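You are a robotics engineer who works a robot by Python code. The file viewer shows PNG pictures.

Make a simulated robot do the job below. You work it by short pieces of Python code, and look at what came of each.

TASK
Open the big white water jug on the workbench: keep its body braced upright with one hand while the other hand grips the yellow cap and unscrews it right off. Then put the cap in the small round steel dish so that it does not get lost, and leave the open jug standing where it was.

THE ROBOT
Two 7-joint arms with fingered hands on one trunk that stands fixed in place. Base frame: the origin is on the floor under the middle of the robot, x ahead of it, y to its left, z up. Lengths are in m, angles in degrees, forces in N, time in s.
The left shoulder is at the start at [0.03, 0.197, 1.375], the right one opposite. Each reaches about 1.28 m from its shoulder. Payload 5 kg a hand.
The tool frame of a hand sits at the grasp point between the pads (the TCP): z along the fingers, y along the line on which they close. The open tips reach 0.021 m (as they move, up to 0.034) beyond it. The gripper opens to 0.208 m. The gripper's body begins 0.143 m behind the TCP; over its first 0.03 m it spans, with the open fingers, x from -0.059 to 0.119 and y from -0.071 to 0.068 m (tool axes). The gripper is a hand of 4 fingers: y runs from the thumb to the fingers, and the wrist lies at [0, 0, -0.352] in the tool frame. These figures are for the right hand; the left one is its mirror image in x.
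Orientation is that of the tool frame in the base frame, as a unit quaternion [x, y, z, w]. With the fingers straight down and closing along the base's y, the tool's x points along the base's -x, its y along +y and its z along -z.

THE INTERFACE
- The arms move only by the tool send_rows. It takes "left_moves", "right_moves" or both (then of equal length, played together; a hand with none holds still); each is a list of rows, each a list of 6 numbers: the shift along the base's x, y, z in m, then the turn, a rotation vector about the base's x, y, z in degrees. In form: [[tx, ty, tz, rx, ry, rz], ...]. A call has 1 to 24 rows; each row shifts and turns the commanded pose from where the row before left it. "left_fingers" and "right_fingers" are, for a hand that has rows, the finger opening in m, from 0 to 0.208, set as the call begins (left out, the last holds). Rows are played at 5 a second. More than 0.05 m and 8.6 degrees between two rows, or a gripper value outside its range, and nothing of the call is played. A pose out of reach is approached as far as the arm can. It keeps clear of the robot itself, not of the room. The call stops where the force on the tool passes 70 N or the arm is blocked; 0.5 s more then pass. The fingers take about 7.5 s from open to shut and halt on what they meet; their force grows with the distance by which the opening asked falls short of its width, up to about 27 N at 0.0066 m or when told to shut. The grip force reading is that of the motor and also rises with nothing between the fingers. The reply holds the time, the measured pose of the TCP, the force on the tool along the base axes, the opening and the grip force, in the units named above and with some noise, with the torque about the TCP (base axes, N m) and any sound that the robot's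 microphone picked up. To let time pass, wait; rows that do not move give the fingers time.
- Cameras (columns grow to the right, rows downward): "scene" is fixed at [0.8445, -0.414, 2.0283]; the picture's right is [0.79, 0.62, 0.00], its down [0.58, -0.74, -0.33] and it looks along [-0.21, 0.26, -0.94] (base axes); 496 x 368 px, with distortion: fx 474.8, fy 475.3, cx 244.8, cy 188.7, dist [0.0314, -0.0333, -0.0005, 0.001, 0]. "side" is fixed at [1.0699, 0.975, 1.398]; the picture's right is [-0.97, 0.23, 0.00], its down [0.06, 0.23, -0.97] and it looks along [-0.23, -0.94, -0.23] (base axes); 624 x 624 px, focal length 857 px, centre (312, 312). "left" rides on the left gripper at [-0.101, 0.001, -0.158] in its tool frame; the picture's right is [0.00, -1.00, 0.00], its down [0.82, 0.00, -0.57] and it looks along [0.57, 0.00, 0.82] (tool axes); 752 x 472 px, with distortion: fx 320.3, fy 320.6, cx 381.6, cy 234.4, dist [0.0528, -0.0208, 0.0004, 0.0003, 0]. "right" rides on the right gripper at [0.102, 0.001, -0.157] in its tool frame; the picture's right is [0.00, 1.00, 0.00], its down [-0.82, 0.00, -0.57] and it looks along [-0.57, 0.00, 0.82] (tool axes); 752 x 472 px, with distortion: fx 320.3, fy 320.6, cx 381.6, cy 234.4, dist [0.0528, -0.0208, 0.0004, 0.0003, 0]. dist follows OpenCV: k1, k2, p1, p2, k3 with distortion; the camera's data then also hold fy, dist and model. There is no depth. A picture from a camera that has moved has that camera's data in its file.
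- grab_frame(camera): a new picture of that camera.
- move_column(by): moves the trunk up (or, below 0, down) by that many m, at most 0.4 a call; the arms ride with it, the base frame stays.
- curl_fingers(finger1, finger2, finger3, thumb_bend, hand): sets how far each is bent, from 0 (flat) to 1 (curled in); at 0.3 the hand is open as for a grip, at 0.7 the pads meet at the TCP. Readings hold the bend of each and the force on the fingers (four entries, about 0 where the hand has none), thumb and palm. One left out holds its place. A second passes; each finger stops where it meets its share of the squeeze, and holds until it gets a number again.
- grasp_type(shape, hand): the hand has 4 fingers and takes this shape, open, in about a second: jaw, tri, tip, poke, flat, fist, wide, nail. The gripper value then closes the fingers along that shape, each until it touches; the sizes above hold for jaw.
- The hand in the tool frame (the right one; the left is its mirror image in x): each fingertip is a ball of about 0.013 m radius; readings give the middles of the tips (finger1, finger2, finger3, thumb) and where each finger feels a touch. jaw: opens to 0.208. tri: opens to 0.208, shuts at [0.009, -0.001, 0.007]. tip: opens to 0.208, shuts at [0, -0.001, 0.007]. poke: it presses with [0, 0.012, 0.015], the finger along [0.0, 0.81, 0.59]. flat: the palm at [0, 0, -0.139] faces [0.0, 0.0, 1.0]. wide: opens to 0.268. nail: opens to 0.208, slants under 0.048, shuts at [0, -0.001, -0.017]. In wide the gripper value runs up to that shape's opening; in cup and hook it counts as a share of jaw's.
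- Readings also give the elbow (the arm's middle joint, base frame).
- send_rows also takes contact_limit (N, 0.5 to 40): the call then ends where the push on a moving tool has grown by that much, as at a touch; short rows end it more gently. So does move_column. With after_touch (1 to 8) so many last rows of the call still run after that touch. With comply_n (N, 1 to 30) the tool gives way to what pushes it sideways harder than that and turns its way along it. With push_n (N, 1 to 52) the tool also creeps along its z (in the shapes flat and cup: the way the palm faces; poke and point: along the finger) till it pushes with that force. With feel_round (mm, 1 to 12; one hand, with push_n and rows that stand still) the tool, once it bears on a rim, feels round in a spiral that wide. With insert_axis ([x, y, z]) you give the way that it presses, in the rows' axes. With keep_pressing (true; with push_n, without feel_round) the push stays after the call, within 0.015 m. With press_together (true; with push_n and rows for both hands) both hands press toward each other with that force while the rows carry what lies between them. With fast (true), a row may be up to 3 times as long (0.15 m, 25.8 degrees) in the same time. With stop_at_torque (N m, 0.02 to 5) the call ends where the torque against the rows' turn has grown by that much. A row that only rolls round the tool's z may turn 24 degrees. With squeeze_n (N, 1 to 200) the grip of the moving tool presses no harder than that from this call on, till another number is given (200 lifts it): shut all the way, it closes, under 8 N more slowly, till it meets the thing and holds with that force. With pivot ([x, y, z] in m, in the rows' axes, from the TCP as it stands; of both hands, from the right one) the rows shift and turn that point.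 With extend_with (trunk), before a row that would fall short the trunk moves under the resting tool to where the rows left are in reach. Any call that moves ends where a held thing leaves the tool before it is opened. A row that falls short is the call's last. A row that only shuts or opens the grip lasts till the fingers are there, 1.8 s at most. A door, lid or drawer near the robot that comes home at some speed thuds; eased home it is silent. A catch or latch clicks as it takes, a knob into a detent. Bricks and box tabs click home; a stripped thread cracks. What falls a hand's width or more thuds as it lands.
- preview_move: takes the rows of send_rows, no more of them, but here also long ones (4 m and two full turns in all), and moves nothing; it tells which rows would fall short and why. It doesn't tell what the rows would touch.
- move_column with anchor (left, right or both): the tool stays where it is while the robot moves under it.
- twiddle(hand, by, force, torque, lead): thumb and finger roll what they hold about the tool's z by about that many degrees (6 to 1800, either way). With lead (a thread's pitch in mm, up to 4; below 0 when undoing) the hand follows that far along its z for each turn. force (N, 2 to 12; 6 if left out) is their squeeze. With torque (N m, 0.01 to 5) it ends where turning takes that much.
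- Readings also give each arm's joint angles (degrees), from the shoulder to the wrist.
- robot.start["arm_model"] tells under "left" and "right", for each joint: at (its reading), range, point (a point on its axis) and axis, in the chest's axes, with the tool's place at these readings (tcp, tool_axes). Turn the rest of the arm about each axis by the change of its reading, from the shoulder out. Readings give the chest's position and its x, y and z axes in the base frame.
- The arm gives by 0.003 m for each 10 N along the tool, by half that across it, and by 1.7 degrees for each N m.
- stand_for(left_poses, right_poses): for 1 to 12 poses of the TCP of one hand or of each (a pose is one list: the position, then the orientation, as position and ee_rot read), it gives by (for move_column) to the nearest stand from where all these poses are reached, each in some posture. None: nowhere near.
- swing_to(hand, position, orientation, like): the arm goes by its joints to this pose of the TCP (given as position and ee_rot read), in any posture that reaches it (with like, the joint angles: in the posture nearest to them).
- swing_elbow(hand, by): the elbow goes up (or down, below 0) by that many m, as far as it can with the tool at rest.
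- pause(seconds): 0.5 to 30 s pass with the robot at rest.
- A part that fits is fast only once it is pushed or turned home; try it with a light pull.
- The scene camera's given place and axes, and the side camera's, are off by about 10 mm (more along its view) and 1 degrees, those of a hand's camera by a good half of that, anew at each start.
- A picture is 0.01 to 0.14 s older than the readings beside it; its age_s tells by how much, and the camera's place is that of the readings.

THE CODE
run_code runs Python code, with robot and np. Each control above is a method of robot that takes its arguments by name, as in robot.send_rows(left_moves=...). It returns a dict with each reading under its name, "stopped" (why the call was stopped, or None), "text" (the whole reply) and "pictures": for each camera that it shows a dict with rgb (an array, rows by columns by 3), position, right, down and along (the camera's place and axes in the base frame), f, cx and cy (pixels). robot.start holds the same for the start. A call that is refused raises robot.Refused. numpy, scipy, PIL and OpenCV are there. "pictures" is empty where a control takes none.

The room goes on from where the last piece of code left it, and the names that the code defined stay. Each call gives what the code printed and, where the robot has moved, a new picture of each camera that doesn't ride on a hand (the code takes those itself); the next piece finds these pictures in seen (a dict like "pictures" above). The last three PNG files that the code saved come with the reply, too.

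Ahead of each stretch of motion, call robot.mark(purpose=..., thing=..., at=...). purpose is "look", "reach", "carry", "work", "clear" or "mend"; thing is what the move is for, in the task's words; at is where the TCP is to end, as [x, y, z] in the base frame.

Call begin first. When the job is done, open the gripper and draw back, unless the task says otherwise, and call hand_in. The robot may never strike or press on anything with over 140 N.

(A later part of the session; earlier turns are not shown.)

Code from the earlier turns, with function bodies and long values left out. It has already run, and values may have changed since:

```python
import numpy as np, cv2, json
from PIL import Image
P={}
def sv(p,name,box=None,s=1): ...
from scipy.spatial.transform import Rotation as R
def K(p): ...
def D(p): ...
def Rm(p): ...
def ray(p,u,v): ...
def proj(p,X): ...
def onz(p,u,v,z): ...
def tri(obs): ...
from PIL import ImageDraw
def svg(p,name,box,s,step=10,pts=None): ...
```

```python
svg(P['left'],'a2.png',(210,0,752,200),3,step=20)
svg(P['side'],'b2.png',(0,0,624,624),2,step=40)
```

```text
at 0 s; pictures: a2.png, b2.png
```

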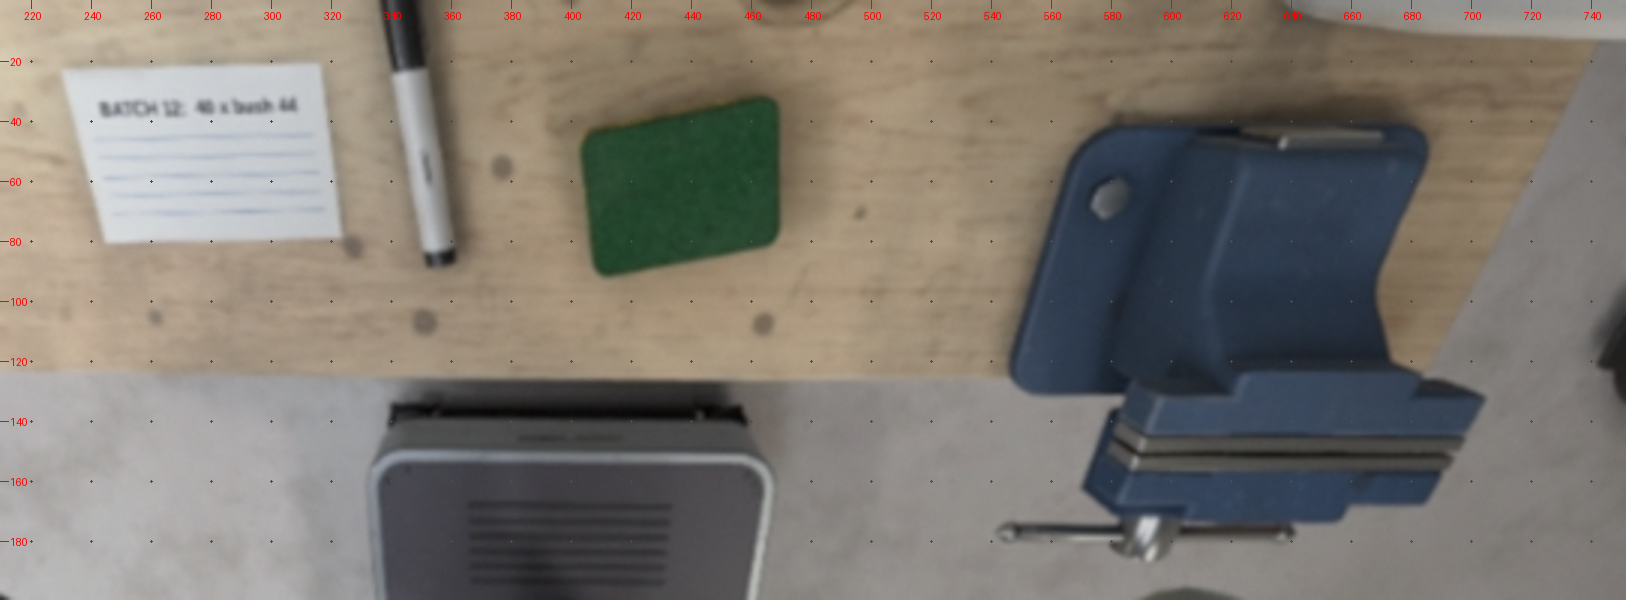

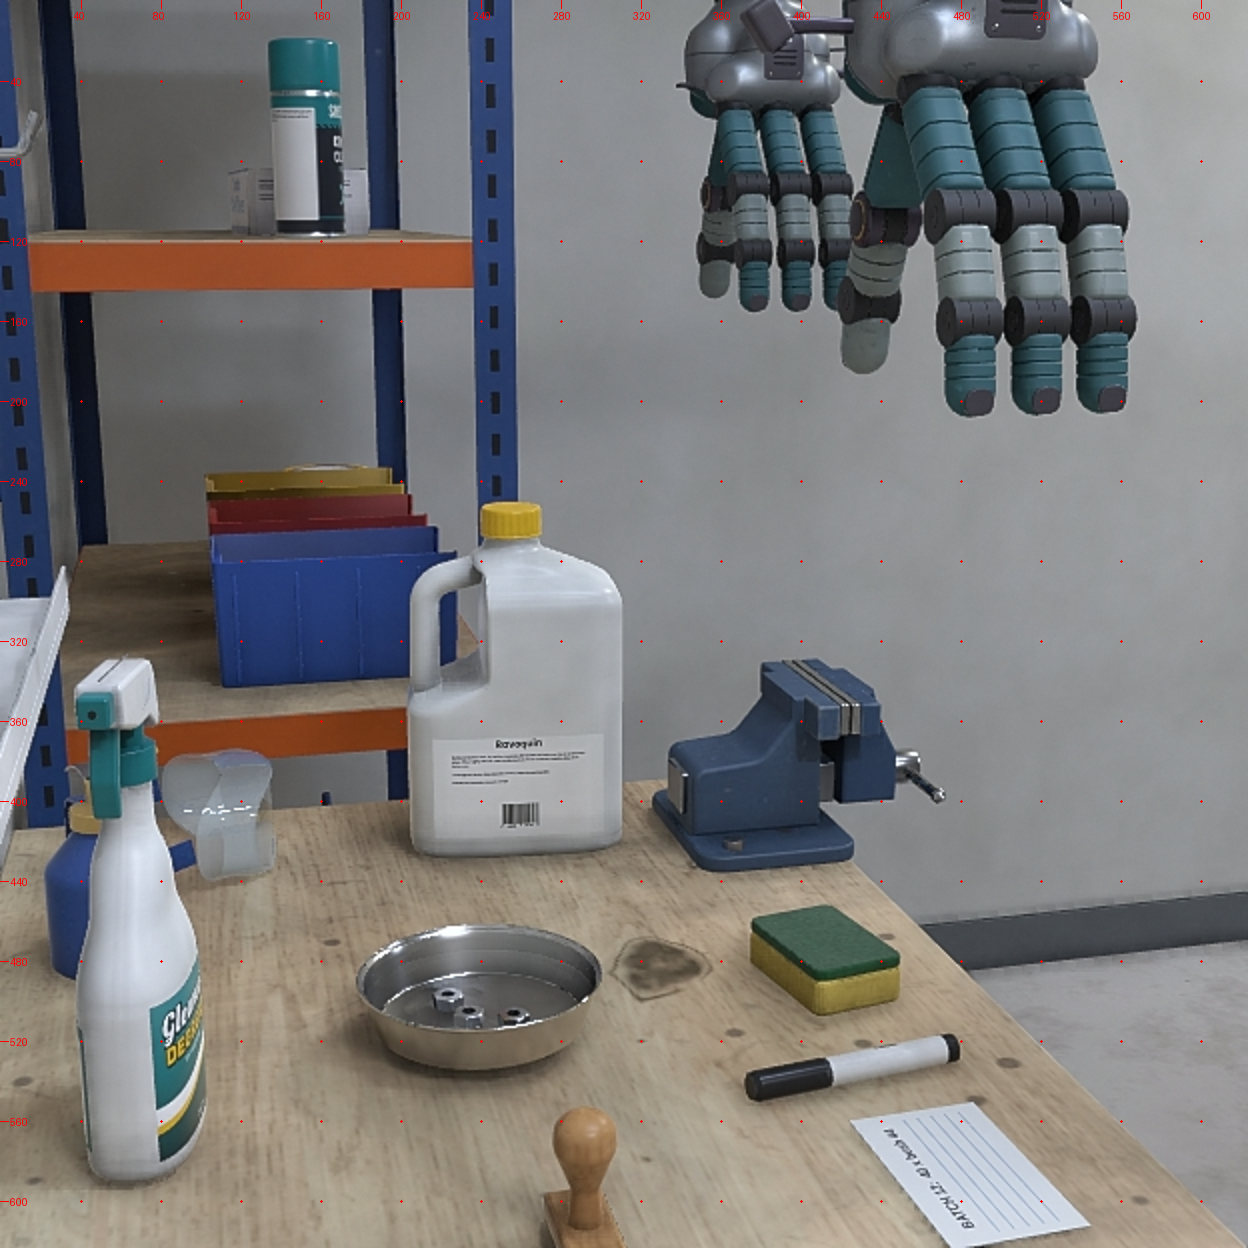

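```python
from scipy.optimize import least_squares
def cv(b,s,d): return {k:(x/s+b[0]-.5,y/s+b[1]-.5) for k,(x,y) in d.items()}
O={}
O['scene']=cv((135,80),5,dict(A=(1094,66),B=(1215,142),C=(1088,316),D=(963,239),k1=(851,252),k2=(629,519),k3=(918,396),k4=(998,523),k5=(1168,1131),b1=(534,824),b2=(353,1047),cor=(95,1072),h1=(274,587),h2=(61,831),j1=(374,641),j2=(163,886),n1=(1219,696),n2=(1255,744),n3=(1241,798)))
O['side']=cv((160,310),3.5,dict(A=(1349,1059),C=(928,877),D=(1143,844),k1=(1204,775),k2=(990,554),k3=(953,741),k4=(725,722),k5=(20,565),b1=(723,388),h1=(1082,305),j1=(928,148),j2=(826,71),n1=(340,688),n2=(261,684),n3=(224,654)))
O['right']=cv((330,10),3.5,dict(k2=(1087,310),k3=(1306,458),C=(1433,535),b1=(746,461),b2=(481,467),cor=(321,249),h1=(914,70),h2=(531,82),j1=(934,315),j2=(564,325)))
O['left']=cv((210,0),3,dict(B=(62,70),C=(320,63),D=(343,237),A=(105,243),k1=(425,322),k2=(763,324),k3=(502,167),b1=(1111,199),h1=(1007,533),h2=(1286,533),j1=(1139,453),j2=(1459,453)))
O['scene']['cap']=(269.3,315.8);O['side']['cap']=(255,253.5);O['right']['cap']=(508.2,306.3)
S=robot.start
def tips(S,h): return np.array(S[h+'_position'])+R.from_quat(S[h+'_ee_rot']).apply(S[h+'_fingertips'])
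tl,tr=tips(S,'left'),tips(S,'right'); print(tl,tr)
known=[('side',tl[0],(484.5,194.5)),('side',tl[1],(518,193.5)),('side',tl[2],(550.5,192.5)),('side',tl[3],(431.5,175)),('side',tr[2],(376.5,148)),('side',tr[1],(397.5,147.5)),('side',tr[3],(356.5,141.5))]
for c,X,uv in known: print(proj(P[c],X),uv)
names=sorted({k for c in O for k in O[c]}); cams=list(O)
X0={n:tri([(P[c],*O[c][n]) for c in cams if n in O[c]]) for n in names}
for n in names: print(n,X0[n][0].round(4),X0[n][1])
def adj(p,d):
    q=dict(p); r=R.from_rotvec(d[3:]); q['position']=p['position']+d[:3]
    for a in ['right','down','along']: q[a]=r.apply(p[a])
    return q
flat=['A','B','C','D','k1','k2','k3','k4','k5','cor']
def res(x):
    out=[];Q={c:adj(P[c],x[6*i:6*i+6]) for i,c in enumerate(cams)}
    X={n:x[25+3*i:28+3*i] for i,n in enumerate(names)}
    for i,c in enumerate(cams):
        k=1 if c in('scene','side') else .55
        out+=list(x[6*i:6*i+3]/(0.007*k))+list(x[6*i+3:6*i+6]/(np.radians(.65)*k))
        for n,uv in O[c].items(): out+=list((proj(Q[c],X[n])[0]-uv)/.5)
    for c,Xk,uv in known: out+=list((proj(Q[c],Xk)[0]-uv)/1.5)
    for n in flat: out.append((X[n][2]-x[24])/.0007)
    return np.array(out)
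x0=np.r_[np.zeros(24),.86,np.concatenate([X0[n][0] for n in names])]
s=least_squares(res,x0,loss='soft_l1'); print(s.cost,len(s.fun),s.x[24])
cov=np.linalg.inv(s.jac.T@s.jac); sd=np.sqrt(np.diag(cov))
DC={c:s.x[6*i:6*i+6] for i,c in enumerate(cams)}
Q={c:adj(P[c],DC[c]) for c in cams}
for c in cams: print(c,DC[c][:3].round(4),np.degrees(DC[c][3:]).round(2))
L={n:s.x[25+3*i:28+3*i] for i,n in enumerate(names)}
for i,n in enumerate(names): print(n,L[n].round(4),sd[25+3*i:28+3*i].round(4))
```

```text
[[ 0.68848516  0.16561484  1.30776023]
 [ 0.65048403  0.16471597  1.30723443]
 [ 0.61488471  0.16471529  1.30760563]
 [ 0.65138716 -0.07148716  1.30856023]] [[ 0.54088391 -0.40728391  1.32830683]
 [ 0.57848123 -0.40718123  1.32693184]
 [ 0.61468236 -0.40838236  1.32745704]
 [ 0.57738876 -0.64278876  1.33046282]]
[[489.99830247 195.99318134]] (484.5, 194.5)
[[523.7386925  195.52488018]] (518, 193.5)
[[555.14752162 194.34114521]] (550.5, 192.5)
[[437.48678305 176.19020537]] (431.5, 175)
[[383.20408844 148.40323063]] (376.5, 148)
[[404.04145884 148.50669652]] (397.5, 147.5)
[[363.70470252 140.77169067]] (356.5, 141.5)
A [0.6593 0.2814 0.9033] [0.0125, 0.0034, 0.0128]
B [0.7404 0.2356 0.997 ] [0.0067, 0.0067]
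C [0.7367 0.157  0.9005] [0.0142, 0.0056, 0.0088, 0.0116]
D [0.664  0.1534 0.9046] [0.012, 0.005, 0.0127]
b1 [ 0.6825 -0.2338  0.9234] [0.0124, 0.0106, 0.008, 0.013]
b2 [ 0.6812 -0.3581  0.9011] [0.0055, 0.0055]
cap [ 0.8396 -0.3366  1.1678] [0.0041, 0.0071, 0.0048]
cor [ 0.583  -0.4436  0.8532] [0.0073, 0.0073]
h1 [ 0.516  -0.2252  0.951 ] [0.0134, 0.0093, 0.0092, 0.0103]
h2 [ 0.5157 -0.376   0.9626] [0.0136, 0.0106, 0.0064]
j1 [ 0.5911 -0.2304  1.0288] [0.0119, 0.0091, 0.0089, 0.0103]
j2 [ 0.5912 -0.3702  1.0299] [0.0124, 0.0098, 0.0084, 0.0116]
k1 [0.622  0.112  0.9038] [0.0118, 0.0058, 0.0129]
k2 [ 0.6186 -0.0789  0.9012] [0.0142, 0.008, 0.0088, 0.0112]
k3 [0.6934 0.0674 0.899 ] [0.0136, 0.0056, 0.0082, 0.011]
k4 [0.773  0.0462 0.9039] [0.0036, 0.0036]
k5 [ 1.0044 -0.151   0.9015] [0.0047, 0.0047]
n1 [0.9079 0.0302 0.9246] [0.0035, 0.0035]
n2 [0.9342 0.0207 0.9245] [0.0034, 0.0034]
n3 [ 0.9433 -0.0057  0.9244] [0.0036, 0.0036]
23.818765621261587 166 0.8974770602702727
scene [-0.0015  0.0021  0.0073] [-0.97  0.02  0.45]
side [-0.0005 -0.0059 -0.0084] [-0.31  0.19 -0.49]
right [ 0.0027 -0.002  -0.0004] [ 0.04  0.03 -0.33]
left [-0.0017  0.0023 -0.005 ] [ 0.56 -0.11 -0.04]
A [0.6538 0.2778 0.8978] [0.0025 0.0037 0.0025]
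B [0.7299 0.2797 0.8975] [0.0026 0.0039 0.0026]
C [0.7343 0.1533 0.8983] [0.0023 0.0034 0.0026]
D [0.6581 0.1499 0.8979] [0.0023 0.0035 0.0025]
b1 [ 0.6791 -0.2376  0.9192] [0.0021 0.0034 0.0027]
b2 [ 0.6788 -0.3719  0.9227] [0.0022 0.0037 0.0039]
cap [ 0.8332 -0.3454  1.1703] [0.0019 0.0033 0.0016]
cor [ 0.5815 -0.4577  0.8973] [0.0026 0.0039 0.0026]
h1 [ 0.5119 -0.2284  0.9461] [0.0021 0.0034 0.0024]
h2 [ 0.5123 -0.3816  0.9465] [0.0022 0.0037 0.0028]
j1 [ 0.5875 -0.2336  1.0242] [0.0019 0.0032 0.002 ]
j2 [ 0.5875 -0.3751  1.0248] [0.002  0.0035 0.0022]
k1 [0.6157 0.1086 0.8971] [0.0023 0.0034 0.0025]
k2 [ 0.6156 -0.0819  0.8975] [0.0021 0.0033 0.0025]
k3 [0.691  0.0643 0.8969] [0.0022 0.0033 0.0025]
k4 [0.764  0.0322 0.8973] [0.0023 0.0034 0.0025]
k5 [ 0.9969 -0.1649  0.8975] [0.0027 0.0036 0.0026]
n1 [0.9    0.0166 0.9188] [0.0025 0.0035 0.0025]
n2 [0.9264 0.0073 0.9189] [0.0026 0.0035 0.0025]
n3 [ 0.9356 -0.0191  0.9191] [0.0026 0.0034 0.0025]
at 0 s; pictures: none, as the robot has not moved
```

```python
zb=.8975
def ony(p,u,v,y):
    o,d=ray(p,u,v); return o+d*(y-o[1])/d[1]
def onx(p,u,v,x):
    o,d=ray(p,u,v); return o+d*(x-o[0])/d[0]
sd_=Q['side'];sc=Q['scene'];rt=Q['right']
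for n,uv,y in [('capL',(240,260),-.345),('capR',(270.3,260),-.345),('cap front top',(255,255.5),-.322),('cap front bottom',(255,269),-.322),('shoulder',(275,302),-.29),('notch bottom',(244,342),-.29),('bottom',(260,427),-.29),('nearedge',(310.7,330),-.31),('faredge',(203.5,360),-.37),('handle top',(225,280),-.35)]:
    print(n,ony(sd_,*uv,y).round(4))
for n,uv,z in [('cutL',(297,304),1.10),('cutR',(254.3,350.5),1.10),('sideL1',(270,277.7),1.1),('sideL2',(280,286.5),1.1),('sideR1',(230,326),1.1),('sideR2',(240,336),1.1),('near1',(230,292),1.1),('near2',(245,277.5),1.1),('farL',(309.5,331),1.02),('farR',(276,367),1.02),('far',(295,353),1.02),('far2',(305,342),1.02)]:
    print(n,onz(sc,*uv,z).round(4))
# dish
for z in (0.935,.94,.945):
    pts=np.array([onz(sc,x/5+135-.5,y/5+80-.5,z) for x,y in [(1082,740),(1225,586),(1405,745),(1260,896),(1125,630),(1365,650),(1130,840),(1360,855)]])
    pts2=np.array([onz(sd_,x/3.5+160-.5,y/3.5+310-.5,z) for x,y in [(64,628),(494,622),(280,533),(280,719)]])
    for pp in (pts,pts2):
        f=least_squares(lambda a:np.hypot(pp[:,0]-a[0],pp[:,1]-a[1])-a[2],[.9,0,.08]); print(z,f.x.round(4),f.fun.round(4))
# shelf post
print('post', [onx(rt,u,v,.78).round(3) for u,v in [(340,196),(360,196),(293,405),(342,405)]])
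print([ony(sd_,u,v,-.57).round(3) for u,v in [(236,120),(258,120),(236,145),(200,355)]])
print('bench far corner',onz(rt,409,332,zb))
print('spray',onz(sd_,70,578,zb), ony(sd_,60,330,0.1))
print('goggles',onz(sd_,120,438,zb),onz(rt,440,284,zb))
```

```text
capL [ 0.857 -0.345  1.161]
capR [ 0.8086 -0.345   1.1591]
cap front top [ 0.8372 -0.322   1.1711]
cap front bottom [ 0.8375 -0.322   1.1499]
shoulder [ 0.8128 -0.29    1.1032]
notch bottom [ 0.8619 -0.29    1.0428]
bottom [ 0.8386 -0.29    0.9021]
nearedge [ 0.7513 -0.31    1.0501]
faredge [ 0.9156 -0.37    0.9948]
handle top [ 0.8806 -0.35    1.1292]
cutL [ 0.8615 -0.2906  1.1   ]
cutR [ 0.8491 -0.4077  1.1   ]
sideL1 [ 0.7906 -0.283   1.1   ]
sideL2 [ 0.8161 -0.2844  1.1   ]
sideR1 [ 0.7863 -0.4019  1.1   ]
sideR2 [ 0.8123 -0.4042  1.1   ]
near1 [ 0.7466 -0.3528  1.1   ]
near2 [ 0.7521 -0.313   1.1   ]
farL [ 0.9147 -0.3076  1.02  ]
farR [ 0.9026 -0.4048  1.02  ]
far [ 0.9167 -0.36    1.02  ]
far2 [ 0.9201 -0.3305  1.02  ]
0.935 [9.187e-01 4.000e-04 7.510e-02] [ 0.0008  0.0002  0.0004  0.0002 -0.0011  0.0002  0.0001 -0.0008]
0.935 [ 0.9168 -0.009   0.0765] [-0.0006 -0.0006  0.0005  0.0006]
0.94 [ 0.9183 -0.0015  0.0748] [ 0.0008  0.0002  0.0004  0.0002 -0.0011  0.0002  0.0001 -0.0008]
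0.94 [0.9185 0.0017 0.0756] [-0.0006 -0.0006  0.0005  0.0006]
0.945 [ 0.918  -0.0034  0.0744] [ 0.0008  0.0002  0.0004  0.0002 -0.0011  0.0002  0.0001 -0.0008]
0.945 [0.9202 0.0125 0.0748] [-0.0006 -0.0006  0.0005  0.0006]
post [array([ 0.78 , -0.609,  0.929]), array([ 0.78 , -0.569,  0.93 ]), array([ 0.78 , -0.609,  1.337]), array([ 0.78 , -0.563,  1.337])]
[array([ 0.823, -0.57 ,  1.373]), array([ 0.784, -0.57 ,  1.373]), array([ 0.824, -0.57 ,  1.329]), array([ 0.899, -0.57 ,  0.946])]
bench far corner [ 1.23489031 -0.45246912  0.8975    ]
spray [1.11958317 0.09564279 0.8975    ] [1.11238465 0.1        1.17462753]
goggles [ 1.05466628 -0.30667786  0.8975    ] [ 1.04930607 -0.38115963  0.8975    ]
at 0 s; pictures: none, as the robot has not moved
```

```python
from scipy.spatial.transform import Slerp
R0=R.from_quat([0,1,0,0])
def Rz(a): return R.from_euler('z',a,degrees=True)
def Ry(a): return R.from_euler('y',a,degrees=True)
cap=L['cap'].copy(); yaw=-6
ax=Rz(yaw).apply([1,0,0])
RB=Rz(yaw)*Ry(-70)*R0
print(RB.as_matrix().round(3))
pB=np.array([cap[0],cap[1]-.0005,1.05])-.038*ax
pPre=pB-.10*ax+np.array([0,0,.065])
print(pB,pPre)
def bez(ps,t):
    ps=[np.array(p,float) for p in ps]
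    while len(ps)>1: ps=[(1-t)*a+t*b for a,b in zip(ps[:-1],ps[1:])]
    return ps[0]
def ease(n,a=.25):
    t=(np.arange(n)+.5)/n; v=np.minimum(1,np.minimum(t,1-t)/a+.12); return np.r_[0,np.cumsum(v)/v.sum()]
def arc(ps,ss):
    tt=np.linspace(0,1,400); pp=np.array([bez(ps,t) for t in tt]); l=np.r_[0,np.cumsum(np.linalg.norm(np.diff(pp,axis=0),axis=1))]
    return np.array([bez(ps,np.interp(s*l[-1],l,tt)) for s in ss])
def mkrows(pp,rr): return [[float(x) for x in np.r_[pp[i+1]-pp[i],(rr[i+1]*rr[i].inv()).as_rotvec(degrees=True)]] for i in range(len(pp)-1)]
def path(ps,ra,rb,n,a=.25):
    ss=ease(n,a); pp=arc(ps,ss); sl=Slerp([0,1],R.concatenate([ra,rb])); rr=[sl(min(1,s)) for s in ss]
    return mkrows(pp,rr),pp,rr
def chk(rows):
    a=np.array(rows); print(len(a),'rows max',np.linalg.norm(a[:,:3],axis=1).max().round(4),np.linalg.norm(a[:,3:],axis=1).max().round(2))
pL0=np.array(S['left_position']);rL0=R.from_quat(S['left_ee_rot'])
rowsL,pp,rr=path([pL0,[.66,-.15,1.27],pPre-.05*ax+[0,0.01,.05],pPre],rL0,RB,16); chk(rowsL); print(pp.round(3))
rowsL2,_,_=path([pPre,pB],RB,RB,7)
r=robot.preview_move(left_moves=rowsL+rowsL2); print(r['text'])
print(robot.stand_for(left_poses=[list(pB)+list(RB.as_quat())],right_poses=[[.833,-.345,1.17,0,1,0,0],[.833,-.345,1.25,0,1,0,0],[.896,-.023,.93,0,1,0,0]])['text'])
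print(robot.stand_for(left_poses=[[.833,-.345,1.17,0,1,0,0]])['text'])
pR0=np.array(S['right_position'])
for a in (-250,-265,-280,-295):
    r=robot.preview_move(right_moves=[list((np.array([.833,-.345,1.17])-pR0)/4)+[0,0,a/4]]*4); print(a,r['text'])
print(r.keys())
```

```text
[[-0.34   0.105  0.935]
 [ 0.036  0.995 -0.098]
 [-0.94   0.    -0.342]]
[ 0.7954147 -0.3419121  1.05     ] [ 0.69596251 -0.33145925  1.115     ]
16 rows max 0.0344 5.43
[[ 6.510e-01  4.800e-02  1.315e+00]
 [ 6.520e-01  4.000e-02  1.313e+00]
 [ 6.520e-01  2.400e-02  1.309e+00]
 [ 6.530e-01 -1.000e-03  1.302e+00]
 [ 6.540e-01 -3.400e-02  1.293e+00]
 [ 6.550e-01 -6.600e-02  1.282e+00]
 [ 6.550e-01 -9.900e-02  1.269e+00]
 [ 6.560e-01 -1.300e-01  1.256e+00]
 [ 6.560e-01 -1.620e-01  1.242e+00]
 [ 6.570e-01 -1.920e-01  1.227e+00]
 [ 6.590e-01 -2.220e-01  1.210e+00]
 [ 6.620e-01 -2.510e-01  1.192e+00]
 [ 6.660e-01 -2.790e-01  1.172e+00]
 [ 6.730e-01 -3.050e-01  1.151e+00]
 [ 6.820e-01 -3.210e-01  1.133e+00]
 [ 6.910e-01 -3.290e-01  1.121e+00]
 [ 6.960e-01 -3.310e-01  1.115e+00]]
left hand would fall short: row 10, 11, 12, 13, 14, 15, 16 (row 10: the arm would meet the robot's body; short by 0.006 m and 1.0 degrees; another posture of the arm reaches the last pose; with extend_with the robot looks for a place from which the rows are in reach)
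left fingertips at the last pose, as now bent (base frame): [[0.826, -0.227, 1.084], [0.813, -0.226, 1.049], [0.801, -0.224, 1.014], [0.786, -0.461, 1.05]]
by: None
by: None
-250 every row is in reach
right fingertips at the last pose, as now bent (base frame): [[0.736, -0.418, 1.163], [0.723, -0.383, 1.163], [0.711, -0.348, 1.163], [0.944, -0.302, 1.166]]
-265 every row is in reach
right fingertips at the last pose, as now bent (base frame): [[0.72, -0.39, 1.163], [0.717, -0.353, 1.163], [0.714, -0.316, 1.163], [0.951, -0.333, 1.166]]
-280 every row is in reach
right fingertips at the last pose, as now bent (base frame): [[0.712, -0.359, 1.163], [0.718, -0.323, 1.163], [0.725, -0.287, 1.163], [0.95, -0.364, 1.166]]
-295 every row is in reach
right fingertips at the last pose, as now bent (base frame): [[0.712, -0.328, 1.163], [0.727, -0.294, 1.163], [0.743, -0.261, 1.163], [0.94, -0.393, 1.166]]
dict_keys(['stopped', 'text', 'every row is in reach', 'right fingertips at the last pose, as now bent (base frame)', 'pictures'])
at 0 s; pictures: scene, side
```

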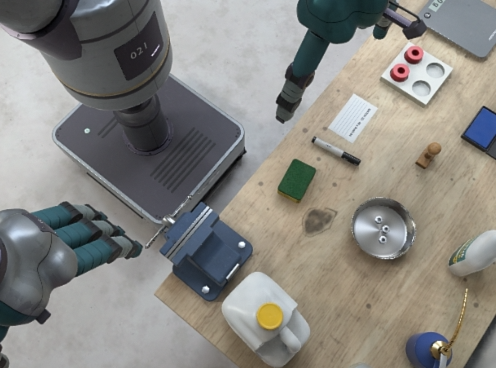

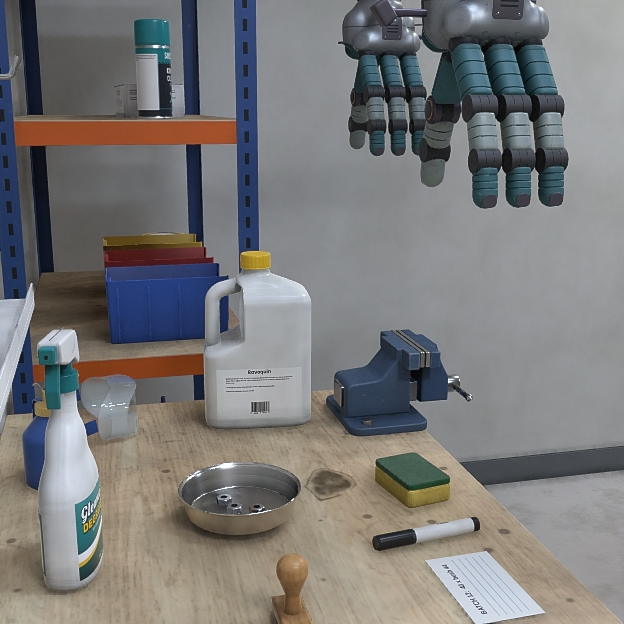

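```python
AM=S['arm_model']; CH=np.array(S['chest position']); CA=np.array(S['chest axes']).T
def fk(h,q,ch=None,ca=None):
    m=AM[h]; ch=CH if ch is None else ch; ca=CA if ca is None else ca
    T=np.eye(4); pts=[]
    for i in range(7):
        p=np.array(m['point'][i]);a=np.array(m['axis'][i]);a/=np.linalg.norm(a)
        pts.append(T[:3,:3]@p+T[:3,3])
        r=R.from_rotvec(a*np.radians(q[i]-m['at'][i])).as_matrix(); E=np.eye(4);E[:3,:3]=r;E[:3,3]=p-r@p; T=T@E
    tcp=T[:3,:3]@np.array(m['tcp'])+T[:3,3]; rot=T[:3,:3]@np.array(m['tool_axes']).T
    return ch+ca@tcp,R.from_matrix(ca@rot),ch+np.array(pts)@ca.T
def ik(h,p,r,q0,ch=None,w=2e-5):
    rg=np.array(AM[h]['range'])
    def f(q):
        a,b,_=fk(h,q,ch); return np.r_[a-p,(b*r.inv()).as_rotvec()*.3,(q-q0)*w]
    s=least_squares(f,np.clip(q0,rg[:,0]+.1,rg[:,1]-.1),bounds=(rg[:,0],rg[:,1])); return s.x,np.linalg.norm(s.fun[:6])
q=np.array(S['left_joint angles'])
for p_,r_ in zip(pp,rr):
    q,e=ik('left',p_,r_,q); J=fk('left',q)[2]; print(q.round(0),round(e,4),J[3].round(2),J[5].round(2))
print('brace',robot.stand_for(left_poses=[list(pB)+list(RB.as_quat())])['text'])
print('pre',robot.stand_for(left_poses=[list(pPre)+list(RB.as_quat())])['text'])
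for p_ in ([.833,-.345,1.17],[.833,-.345,1.25],[.896,-.023,.93],[.896,-.023,1.0]):
    print(p_,robot.stand_for(right_poses=[p_+[0,1,0,0]])['text'], ik('right',np.array(p_),R0,np.array(S['right_joint angles'])))
```

```text
[-22.  28.  -1.  92. -20.  69. 119.] 0.0 [0.27 0.24 1.79] [0.65 0.05 1.67]
[-23.  27.  -1.  93. -20.  67. 121.] 0.0 [0.27 0.24 1.79] [0.64 0.04 1.67]
[-24.  27.  -1.  95. -22.  64. 123.] 0.0 [0.26 0.24 1.79] [0.63 0.02 1.66]
[-27.  26.  -1.  99. -24.  59. 127.] 0.0 [0.26 0.23 1.8 ] [0.6  0.   1.65]
[-31.  26.  -2. 103. -29.  52. 134.] 0.0 [0.25 0.22 1.8 ] [ 0.57 -0.03  1.64]
[-35.  27.  -4. 107. -35.  45. 142.] 0.0 [0.24 0.2  1.81] [ 0.54 -0.06  1.62]
[-41.  28.  -7. 110. -42.  39. 151.] 0.0 [0.23 0.18 1.81] [ 0.51 -0.09  1.59]
[-48.  30. -11. 113. -51.  34. 163.] 0.0 [0.22 0.14 1.81] [ 0.48 -0.12  1.56]
[-62.  36. -26. 115. -54.  25. 172.] 0.0 [0.19 0.07 1.81] [ 0.46 -0.15  1.53]
[-80.  47. -45. 117. -44.  12. 172.] 0.0 [ 0.13 -0.03  1.79] [ 0.43 -0.17  1.49]
[-89.  58. -54. 117. -35.   3. 172.] 0.0 [ 0.08 -0.12  1.74] [ 0.41 -0.2   1.46]
[-94.  69. -58. 117. -26.  -3. 172.] 0.0 [ 0.03 -0.18  1.67] [ 0.39 -0.23  1.41]
[-98.  79. -60. 115. -16.  -6. 172.] 0.0 [-0.   -0.23  1.6 ] [ 0.37 -0.25  1.37]
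[-102.   90.  -62.  113.   -7.   -8.  172.] 0.0 [-0.03 -0.26  1.52] [ 0.36 -0.27  1.32]
[-103.   97.  -63.  111.    0.   -9.  172.] 0.0 [-0.04 -0.27  1.46] [ 0.36 -0.29  1.28]
[-104.  103.  -64.  109.    5.   -9.  172.] 0.0 [-0.05 -0.28  1.42] [ 0.36 -0.3   1.25]
[-105.  105.  -64.  108.    7.   -9.  172.] 0.0 [-0.05 -0.28  1.4 ] [ 0.37 -0.3   1.24]
brace by: 0.0
pre by: 0.0
[0.833, -0.345, 1.17] by: 0.1 (array([  9.34334445,  46.74647111,   5.87265362,  63.18900752,
       -25.861316  ,  70.22874654, -86.49040192]), np.float64(7.394360279733738e-06))
[0.833, -0.345, 1.25] by: 0.2 (array([  7.66804823,  44.26384488,   6.74650473,  57.95078545,
       -25.30740333,  78.14022852, -87.5429991 ]), np.float64(9.914982279943623e-06))
[0.896, -0.023, 0.93] by: None (array([ -7.60786695,  79.03274762,   2.88558066,  42.89593192,
       -25.50647282,  63.52580865, -69.1518267 ]), np.float64(1.8740980123789326e-05))
[0.896, -0.023, 1.0] by: None (array([ -8.86988427,  73.82502083,   3.560381  ,  44.92215449,
       -25.27475276,  67.08786991, -68.8605025 ]), np.float64(1.7462048687356846e-05))
at 0 s; pictures: scene, side
```

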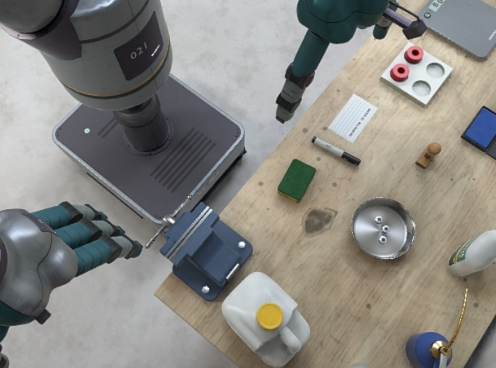

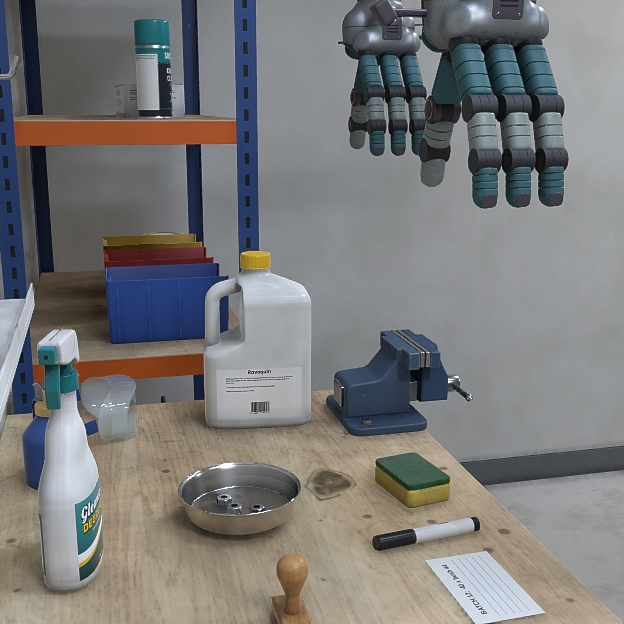

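```python
lat=Rz(yaw).apply([0,1,0])
for pit in (15,25,35):
  for dy in (0,6,12):
    RB2=Rz(yaw-90+dy)*Ry(-(90-pit))*R0
    p2=np.array([cap[0],cap[1],.995])+.025*lat
    pre=p2-.13*RB2.apply([0,0,1])
    ro,pp,rr=path([pL0,pre-.1*RB2.apply([0,0,1]),pre],rL0,RB2,17)
    ro2,pp2,rr2=path([pre,p2],RB2,RB2,6)
    q=np.array(S['left_joint angles'])
    for p_,r_ in zip(list(pp)+list(pp2),rr+rr2): q,e=ik('left',p_,r_,q)
    print(pit,dy,q.round(0),round(e,4),robot.preview_move(left_moves=ro+ro2)['text'].split('\n')[0])
a=-250
base=[list((np.array([.833,-.345,1.24])-pR0)/4)+[0,0,a/4]]*4+[[0,0,-.07,0,0,0]]
for turn in (120,330):
  for tgt in ([.896,-.023,.93],):
    ro=base+[[0,0,0,0,0,turn/3]]*3+[[0,0,.05,0,0,0],[.03,.2,0,0,0,0],list(np.array(tgt)+[0,0,.08]-[.863,-.145,1.22])+[0,0,0],[0,0,-.08,0,0,0]]
    print(turn,robot.preview_move(right_moves=ro)['text'])
for n,uv in dict(back_top=(349,385),back_top2=(336,371),mid=(380,380),slide=(342,386),baseend=(349,430)).items():
    print(n,[ony(sd_,*uv,y).round(3) for y in (-.22,-.265,-.345)])
print([onz(sc,*uv,.965).round(3) for uv in [(240,257),(219,283),(238,264),(226,278)]])
```

```text
15 0 [ 10. 105.  62.  33. -11.  63. -13.] 0.0 every row is in reach
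15 6 [ 18. 104.  66.  49. -19.  49.  -8.] 0.0 every row is in reach
15 12 [ 24. 105.  69.  59. -28.  39.  -1.] 0.0 every row is in reach
25 0 [  9.  98.  54.  41. -13.  57.  -6.] 0.0 every row is in reach
25 6 [ 15.  96.  56.  53. -19.  45.   0.] 0.0 every row is in reach
25 12 [ 19.  95.  58.  63. -26.  34.   8.] 0.0 every row is in reach
35 0 [  5.  92.  46.  44. -15.  53.   2.] 0.0 every row is in reach
35 6 [  9.  89.  47.  55. -19.  43.   8.] 0.0 every row is in reach
35 12 [ 12.  87.  48.  63. -24.  33.  17.] 0.0 every row is in reach
120 every row is in reach
right fingertips at the last pose, as now bent (base frame): [[1.008, -0.067, 0.923], [0.984, -0.096, 0.923], [0.961, -0.124, 0.923], [0.804, 0.055, 0.926]]
330 every row is in reach
right fingertips at the last pose, as now bent (base frame): [[0.775, -0.037, 0.923], [0.781, -0.001, 0.923], [0.788, 0.035, 0.923], [1.013, -0.042, 0.926]]
back_top [array([ 0.714, -0.22 ,  0.984]), array([ 0.7  , -0.265,  0.969]), array([ 0.676, -0.345,  0.942])]
back_top2 [array([ 0.734, -0.22 ,  1.008]), array([ 0.722, -0.265,  0.993]), array([ 0.699, -0.345,  0.968])]
mid [array([ 0.664, -0.22 ,  0.988]), array([ 0.649, -0.265,  0.973]), array([ 0.622, -0.345,  0.946])]
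slide [array([ 0.725, -0.22 ,  0.984]), array([ 0.712, -0.265,  0.968]), array([ 0.689, -0.345,  0.941])]
baseend [array([ 0.713, -0.22 ,  0.912]), array([ 0.699, -0.265,  0.894]), array([ 0.675, -0.345,  0.861])]
[array([ 0.701, -0.27 ,  0.965]), array([ 0.701, -0.344,  0.965]), array([ 0.708, -0.285,  0.965]), array([ 0.706, -0.326,  0.965])]
at 0 s; pictures: scene, side
```

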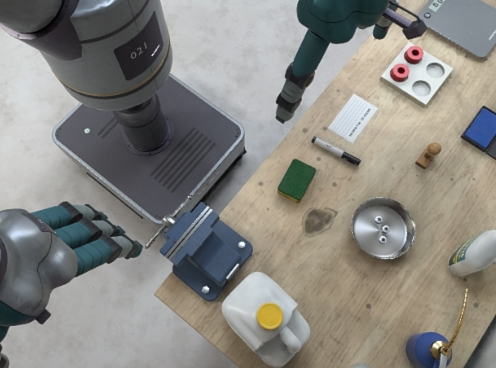

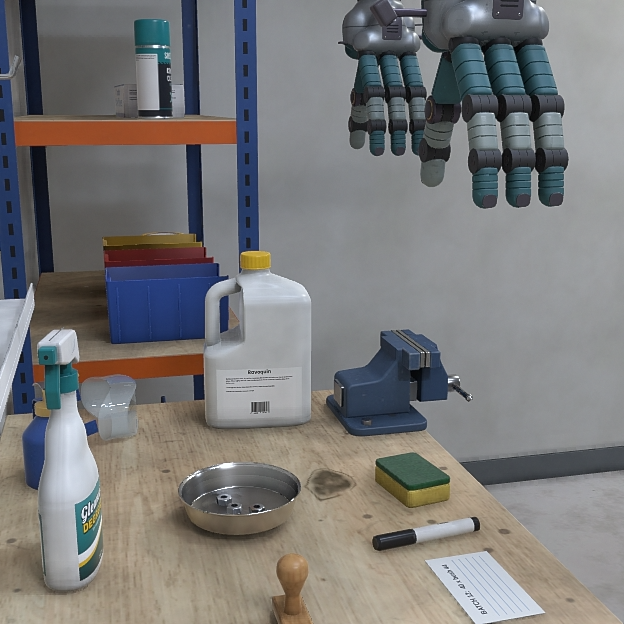

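```python
RB2=Rz(yaw-90+2)*Ry(-(90-22))*R0*Rz(-6)
print(RB2.as_matrix().round(3))
p2=np.array([cap[0],cap[1],.995])+.028*lat
zB=RB2.apply([0,0,1])
pre=p2-.10*zB
roA,pp,rr=path([pL0,pre-.09*zB+[0,0,.02],pre],rL0,RB2,19); chk(roA)
roB,pp2,rr2=path([pre,p2],RB2,RB2,6)
hp=np.array([[.037,.117,.008],[-.037,.117,.008],[0,-.119,.006],[.063,0,-.2],[-.119,0,-.15],[0,0,-.352]])
q=np.array(S['left_joint angles'])
np.set_printoptions(suppress=True,linewidth=200)
for p_,r_ in list(zip(list(pp)+list(pp2),rr+rr2))[::2]:
    q,e=ik('left',p_,r_,q)
    print(p_.round(3),[list(map(float,x)) for x in (p_+r_.apply(hp)).round(2)],fk('left',q)[2][3].round(2))
print(q)
print(robot.preview_move(left_moves=roA+roB)['text'])
# overlay jug model
def jugpts(c,yw,zs,a=.084,b=.0595,r=.027):
    out=[]
    for z in zs:
        for sx,sy,t0 in [(1,1,0),(-1,1,90),(-1,-1,180),(1,-1,270)]:
            for t in np.radians(t0+np.arange(0,91,22.5)):
                out.append(np.array([c[0],c[1],z])+Rz(yw).apply([sx*(a-r)+r*np.cos(t),sy*(b-r)+r*np.sin(t),0]))
    return np.array(out)
JP=jugpts(cap,yaw,[.905,1.012,1.10])
svg(Q['scene'],'a.png',(200,250,330,368),6,pts=JP)
svg(Q['side'],'b.png',(170,230,350,450),4,pts=JP)
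svg(Q['right'],'c.png',(400,150,570,350),4,pts=JP)
```

```text
[[-0.078  0.995 -0.065]
 [ 0.379 -0.03  -0.925]
 [-0.922 -0.097 -0.375]]
19 rows max 0.0289 6.97
[0.651 0.048 1.315] [[0.61, 0.17, 1.31], [0.69, 0.17, 1.31], [0.65, -0.07, 1.31], [0.59, 0.05, 1.52], [0.77, 0.05, 1.46], [0.65, 0.05, 1.67]] [0.27 0.24 1.79]
[0.662 0.038 1.303] [[0.63, 0.16, 1.29], [0.71, 0.15, 1.29], [0.66, -0.08, 1.3], [0.59, 0.05, 1.5], [0.78, 0.04, 1.46], [0.65, 0.05, 1.65]] [0.27 0.25 1.79]
[0.685 0.015 1.275] [[0.67, 0.13, 1.25], [0.75, 0.12, 1.26], [0.66, -0.1, 1.28], [0.6, 0.06, 1.46], [0.79, 0.02, 1.44], [0.65, 0.07, 1.62]] [0.28 0.26 1.78]
[ 0.716 -0.017  1.238] [[0.73, 0.1, 1.2], [0.8, 0.07, 1.21], [0.67, -0.13, 1.26], [0.63, 0.06, 1.41], [0.8, -0.01, 1.41], [0.66, 0.09, 1.57]] [0.31 0.29 1.76]
[ 0.746 -0.05   1.201] [[0.78, 0.05, 1.15], [0.84, 0.02, 1.18], [0.68, -0.15, 1.23], [0.65, 0.07, 1.35], [0.81, -0.03, 1.38], [0.67, 0.11, 1.51]] [0.35 0.32 1.72]
[ 0.774 -0.084  1.163] [[0.83, 0.0, 1.1], [0.88, -0.03, 1.14], [0.69, -0.16, 1.19], [0.69, 0.07, 1.28], [0.82, -0.05, 1.35], [0.7, 0.12, 1.44]] [0.39 0.36 1.65]
[ 0.8   -0.119  1.126] [[0.88, -0.05, 1.06], [0.92, -0.09, 1.11], [0.7, -0.18, 1.16], [0.73, 0.06, 1.22], [0.84, -0.07, 1.31], [0.74, 0.13, 1.36]] [0.43 0.39 1.55]
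[ 0.823 -0.157  1.089] [[0.92, -0.11, 1.03], [0.95, -0.15, 1.09], [0.71, -0.19, 1.11], [0.78, 0.04, 1.15], [0.85, -0.09, 1.27], [0.79, 0.13, 1.29]] [0.46 0.39 1.44]
[ 0.839 -0.195  1.055] [[0.95, -0.17, 1.0], [0.96, -0.21, 1.06], [0.72, -0.21, 1.07], [0.83, 0.01, 1.09], [0.86, -0.11, 1.23], [0.84, 0.12, 1.21]] [0.48 0.35 1.34]
[ 0.843 -0.22   1.036] [[0.96, -0.21, 0.99], [0.96, -0.24, 1.05], [0.72, -0.22, 1.05], [0.85, -0.01, 1.06], [0.86, -0.13, 1.2], [0.86, 0.1, 1.17]] [0.49 0.31 1.3 ]
[ 0.843 -0.225  1.032] [[0.96, -0.22, 0.98], [0.96, -0.25, 1.05], [0.72, -0.23, 1.04], [0.85, -0.02, 1.05], [0.86, -0.13, 1.2], [0.87, 0.1, 1.16]] [0.49 0.3  1.29]
[ 0.841 -0.252  1.021] [[0.95, -0.25, 0.97], [0.96, -0.28, 1.04], [0.72, -0.25, 1.03], [0.85, -0.04, 1.04], [0.86, -0.16, 1.19], [0.86, 0.07, 1.15]] [0.49 0.28 1.28]
[ 0.838 -0.29   1.006] [[0.95, -0.29, 0.96], [0.96, -0.32, 1.03], [0.72, -0.29, 1.02], [0.85, -0.08, 1.02], [0.86, -0.2, 1.17], [0.86, 0.04, 1.14]] [0.5  0.25 1.27]
[ 0.836 -0.318  0.995] [[0.95, -0.31, 0.95], [0.95, -0.34, 1.01], [0.72, -0.32, 1.0], [0.84, -0.11, 1.01], [0.86, -0.22, 1.16], [0.86, 0.01, 1.13]] [0.5  0.22 1.26]
[ 12.32899421  98.70097361  56.57857157  44.01220834 -13.58649446  53.64036147  -0.84691854]
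Traceback (most recent call last):
  File "code10", line 16, in <module>
    print(robot.preview_move(left_moves=roA+roB)['text'])
          ~~~~~~~~~~~~~~~~~~^^^^^^^^^^^^^^^^^^^^
Refused: the rows must be a list of 1 to 24 entries
at 0 s; pictures: none, as the robot has not moved
```

```python
print(robot.preview_move(left_moves=roA+[list(p2-pre)+[0,0,0]])['text'])
def jugpts(c,yw,zs,a=.084,b=.0595,r=.027):
    out=[]
    for z in zs:
        for sx,sy,t0 in [(1,1,0),(-1,1,90),(-1,-1,180),(1,-1,270)]:
            for t in np.radians(t0+np.arange(0,91,22.5)):
                out.append(np.array([c[0],c[1],z])+Rz(yw).apply([sx*(a-r)+r*np.cos(t),sy*(b-r)+r*np.sin(t),0]))
    return np.array(out)
JP=jugpts(cap,yaw,[.905,1.012,1.10])
svg(Q['scene'],'a.png',(200,250,330,368),6,pts=JP)
svg(Q['side'],'b.png',(170,230,350,450),4,pts=JP)
svg(Q['right'],'c.png',(400,150,570,350),4,pts=JP)
```

```text
every row is in reach
left fingertips at the last pose, as now bent (base frame): [[0.953, -0.342, 1.017], [0.95, -0.328, 0.983], [0.947, -0.314, 0.948], [0.715, -0.319, 1.006]]
at 0 s; pictures: scene, side, a.png, b.png, c.png
```

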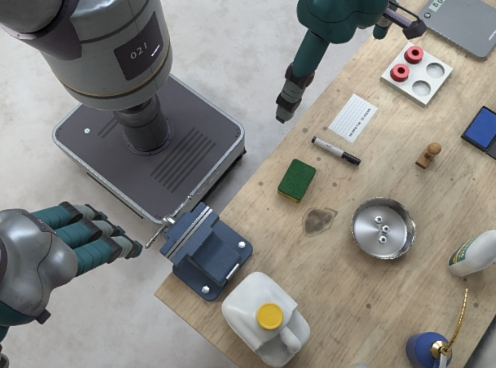

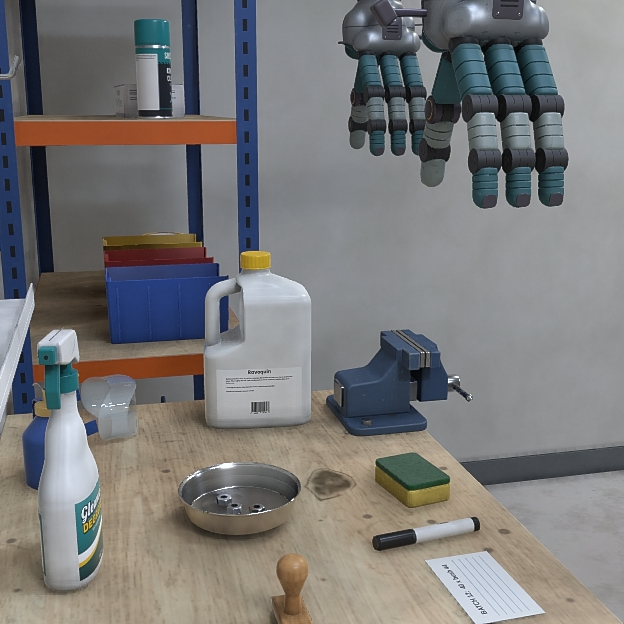

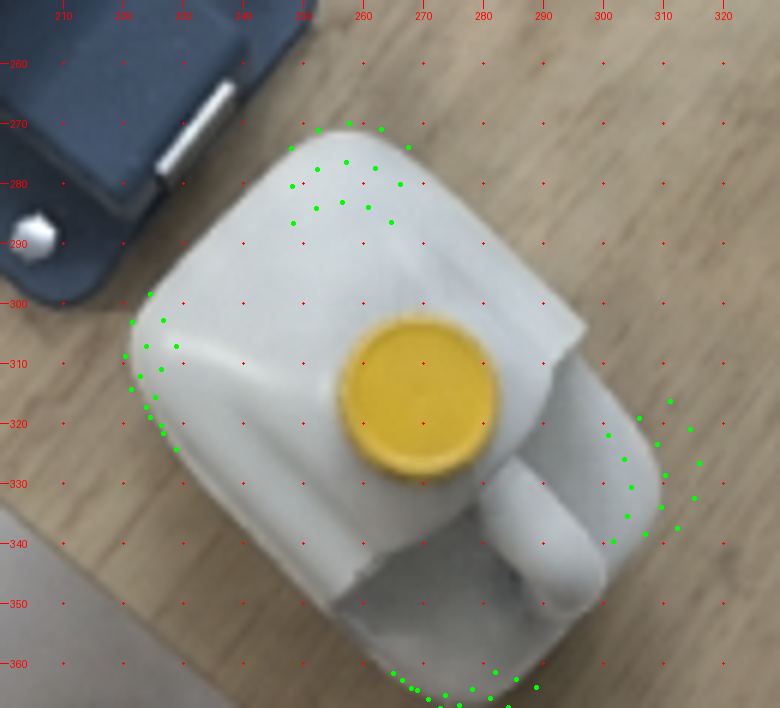

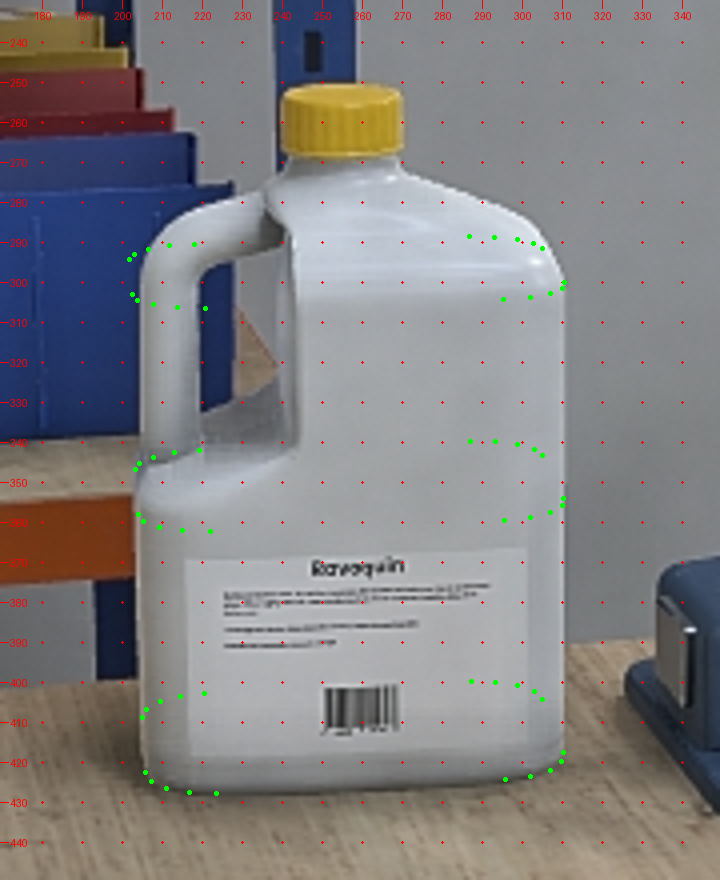

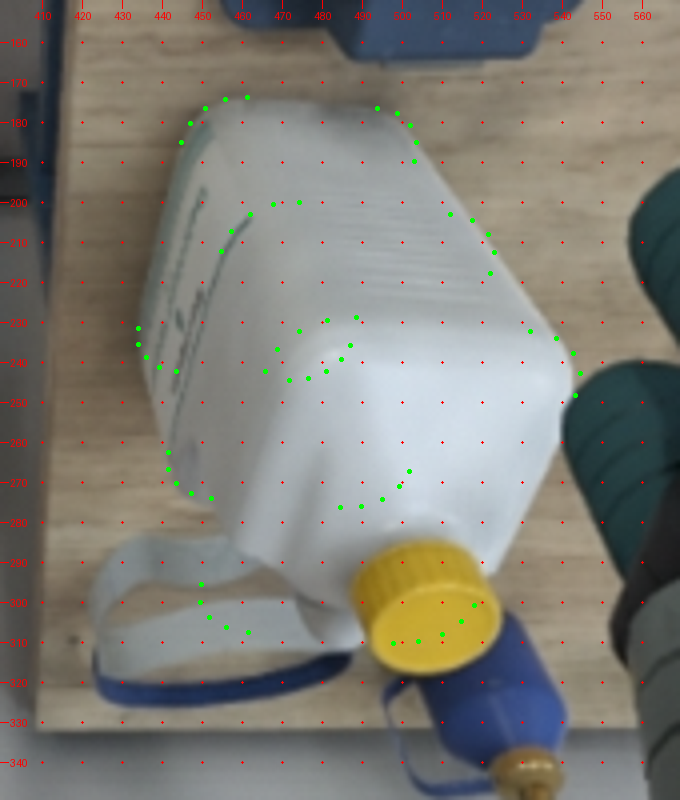

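```python
def show(r,hs=('left','right')):
    print('t',r['time'],'stopped',r['stopped'],'chest',r.get('chest position'))
    for h in hs:
        for k in ['position','ee_rot','ft_force','moment','width','finger_force','bend','finger forces','fingertips','joint angles']:
            print(' ',h,k,r.get(h+'_'+k))
    known_=set(S.keys())
    for k in r:
        if k not in known_: print('  *',k,r[k])
robot.mark(purpose='reach',thing='white water jug',at=[float(x) for x in p2])
r=robot.send_rows(left_moves=roA); show(r,('left',)); rA=r
PA={c:robot.grab_frame(camera=c)['pictures'][c] for c in ['left','scene','side','right']}
svg(PA['left'],'a.png',(0,0,752,472),2,step=40,pts=JP)
```

```text
t 4.9 stopped None chest [0.0056, -0.0022, 1.3722]
  left position [0.8426, -0.2244, 1.0349]
  left ee_rot [0.575, 0.596, -0.43, 0.359]
  left ft_force [-0.7, 0.2, -0.1]
  left moment [-0.03, -0.01, -0.01]
  left width 0.2078
  left finger_force 0.1
  left bend [0.3, 0.3, 0.3, 0.3]
  left finger forces [0.0, 0.1, 0.0, 0.0, 0.0, 0.0]
  left fingertips [[-0.0372, 0.1173, 0.0075], [0.0008, 0.1164, 0.0081], [0.0364, 0.1164, 0.0078], [-0.0001, -0.1198, 0.0063]]
  left joint angles [20.2, 90.4, 54.5, 53.8, -10.8, 55.1, -0.9]
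  * left joints allow a turn about the tool's z of [190.0, -200.0]
at 5 s; pictures: scene, side, a.png
```

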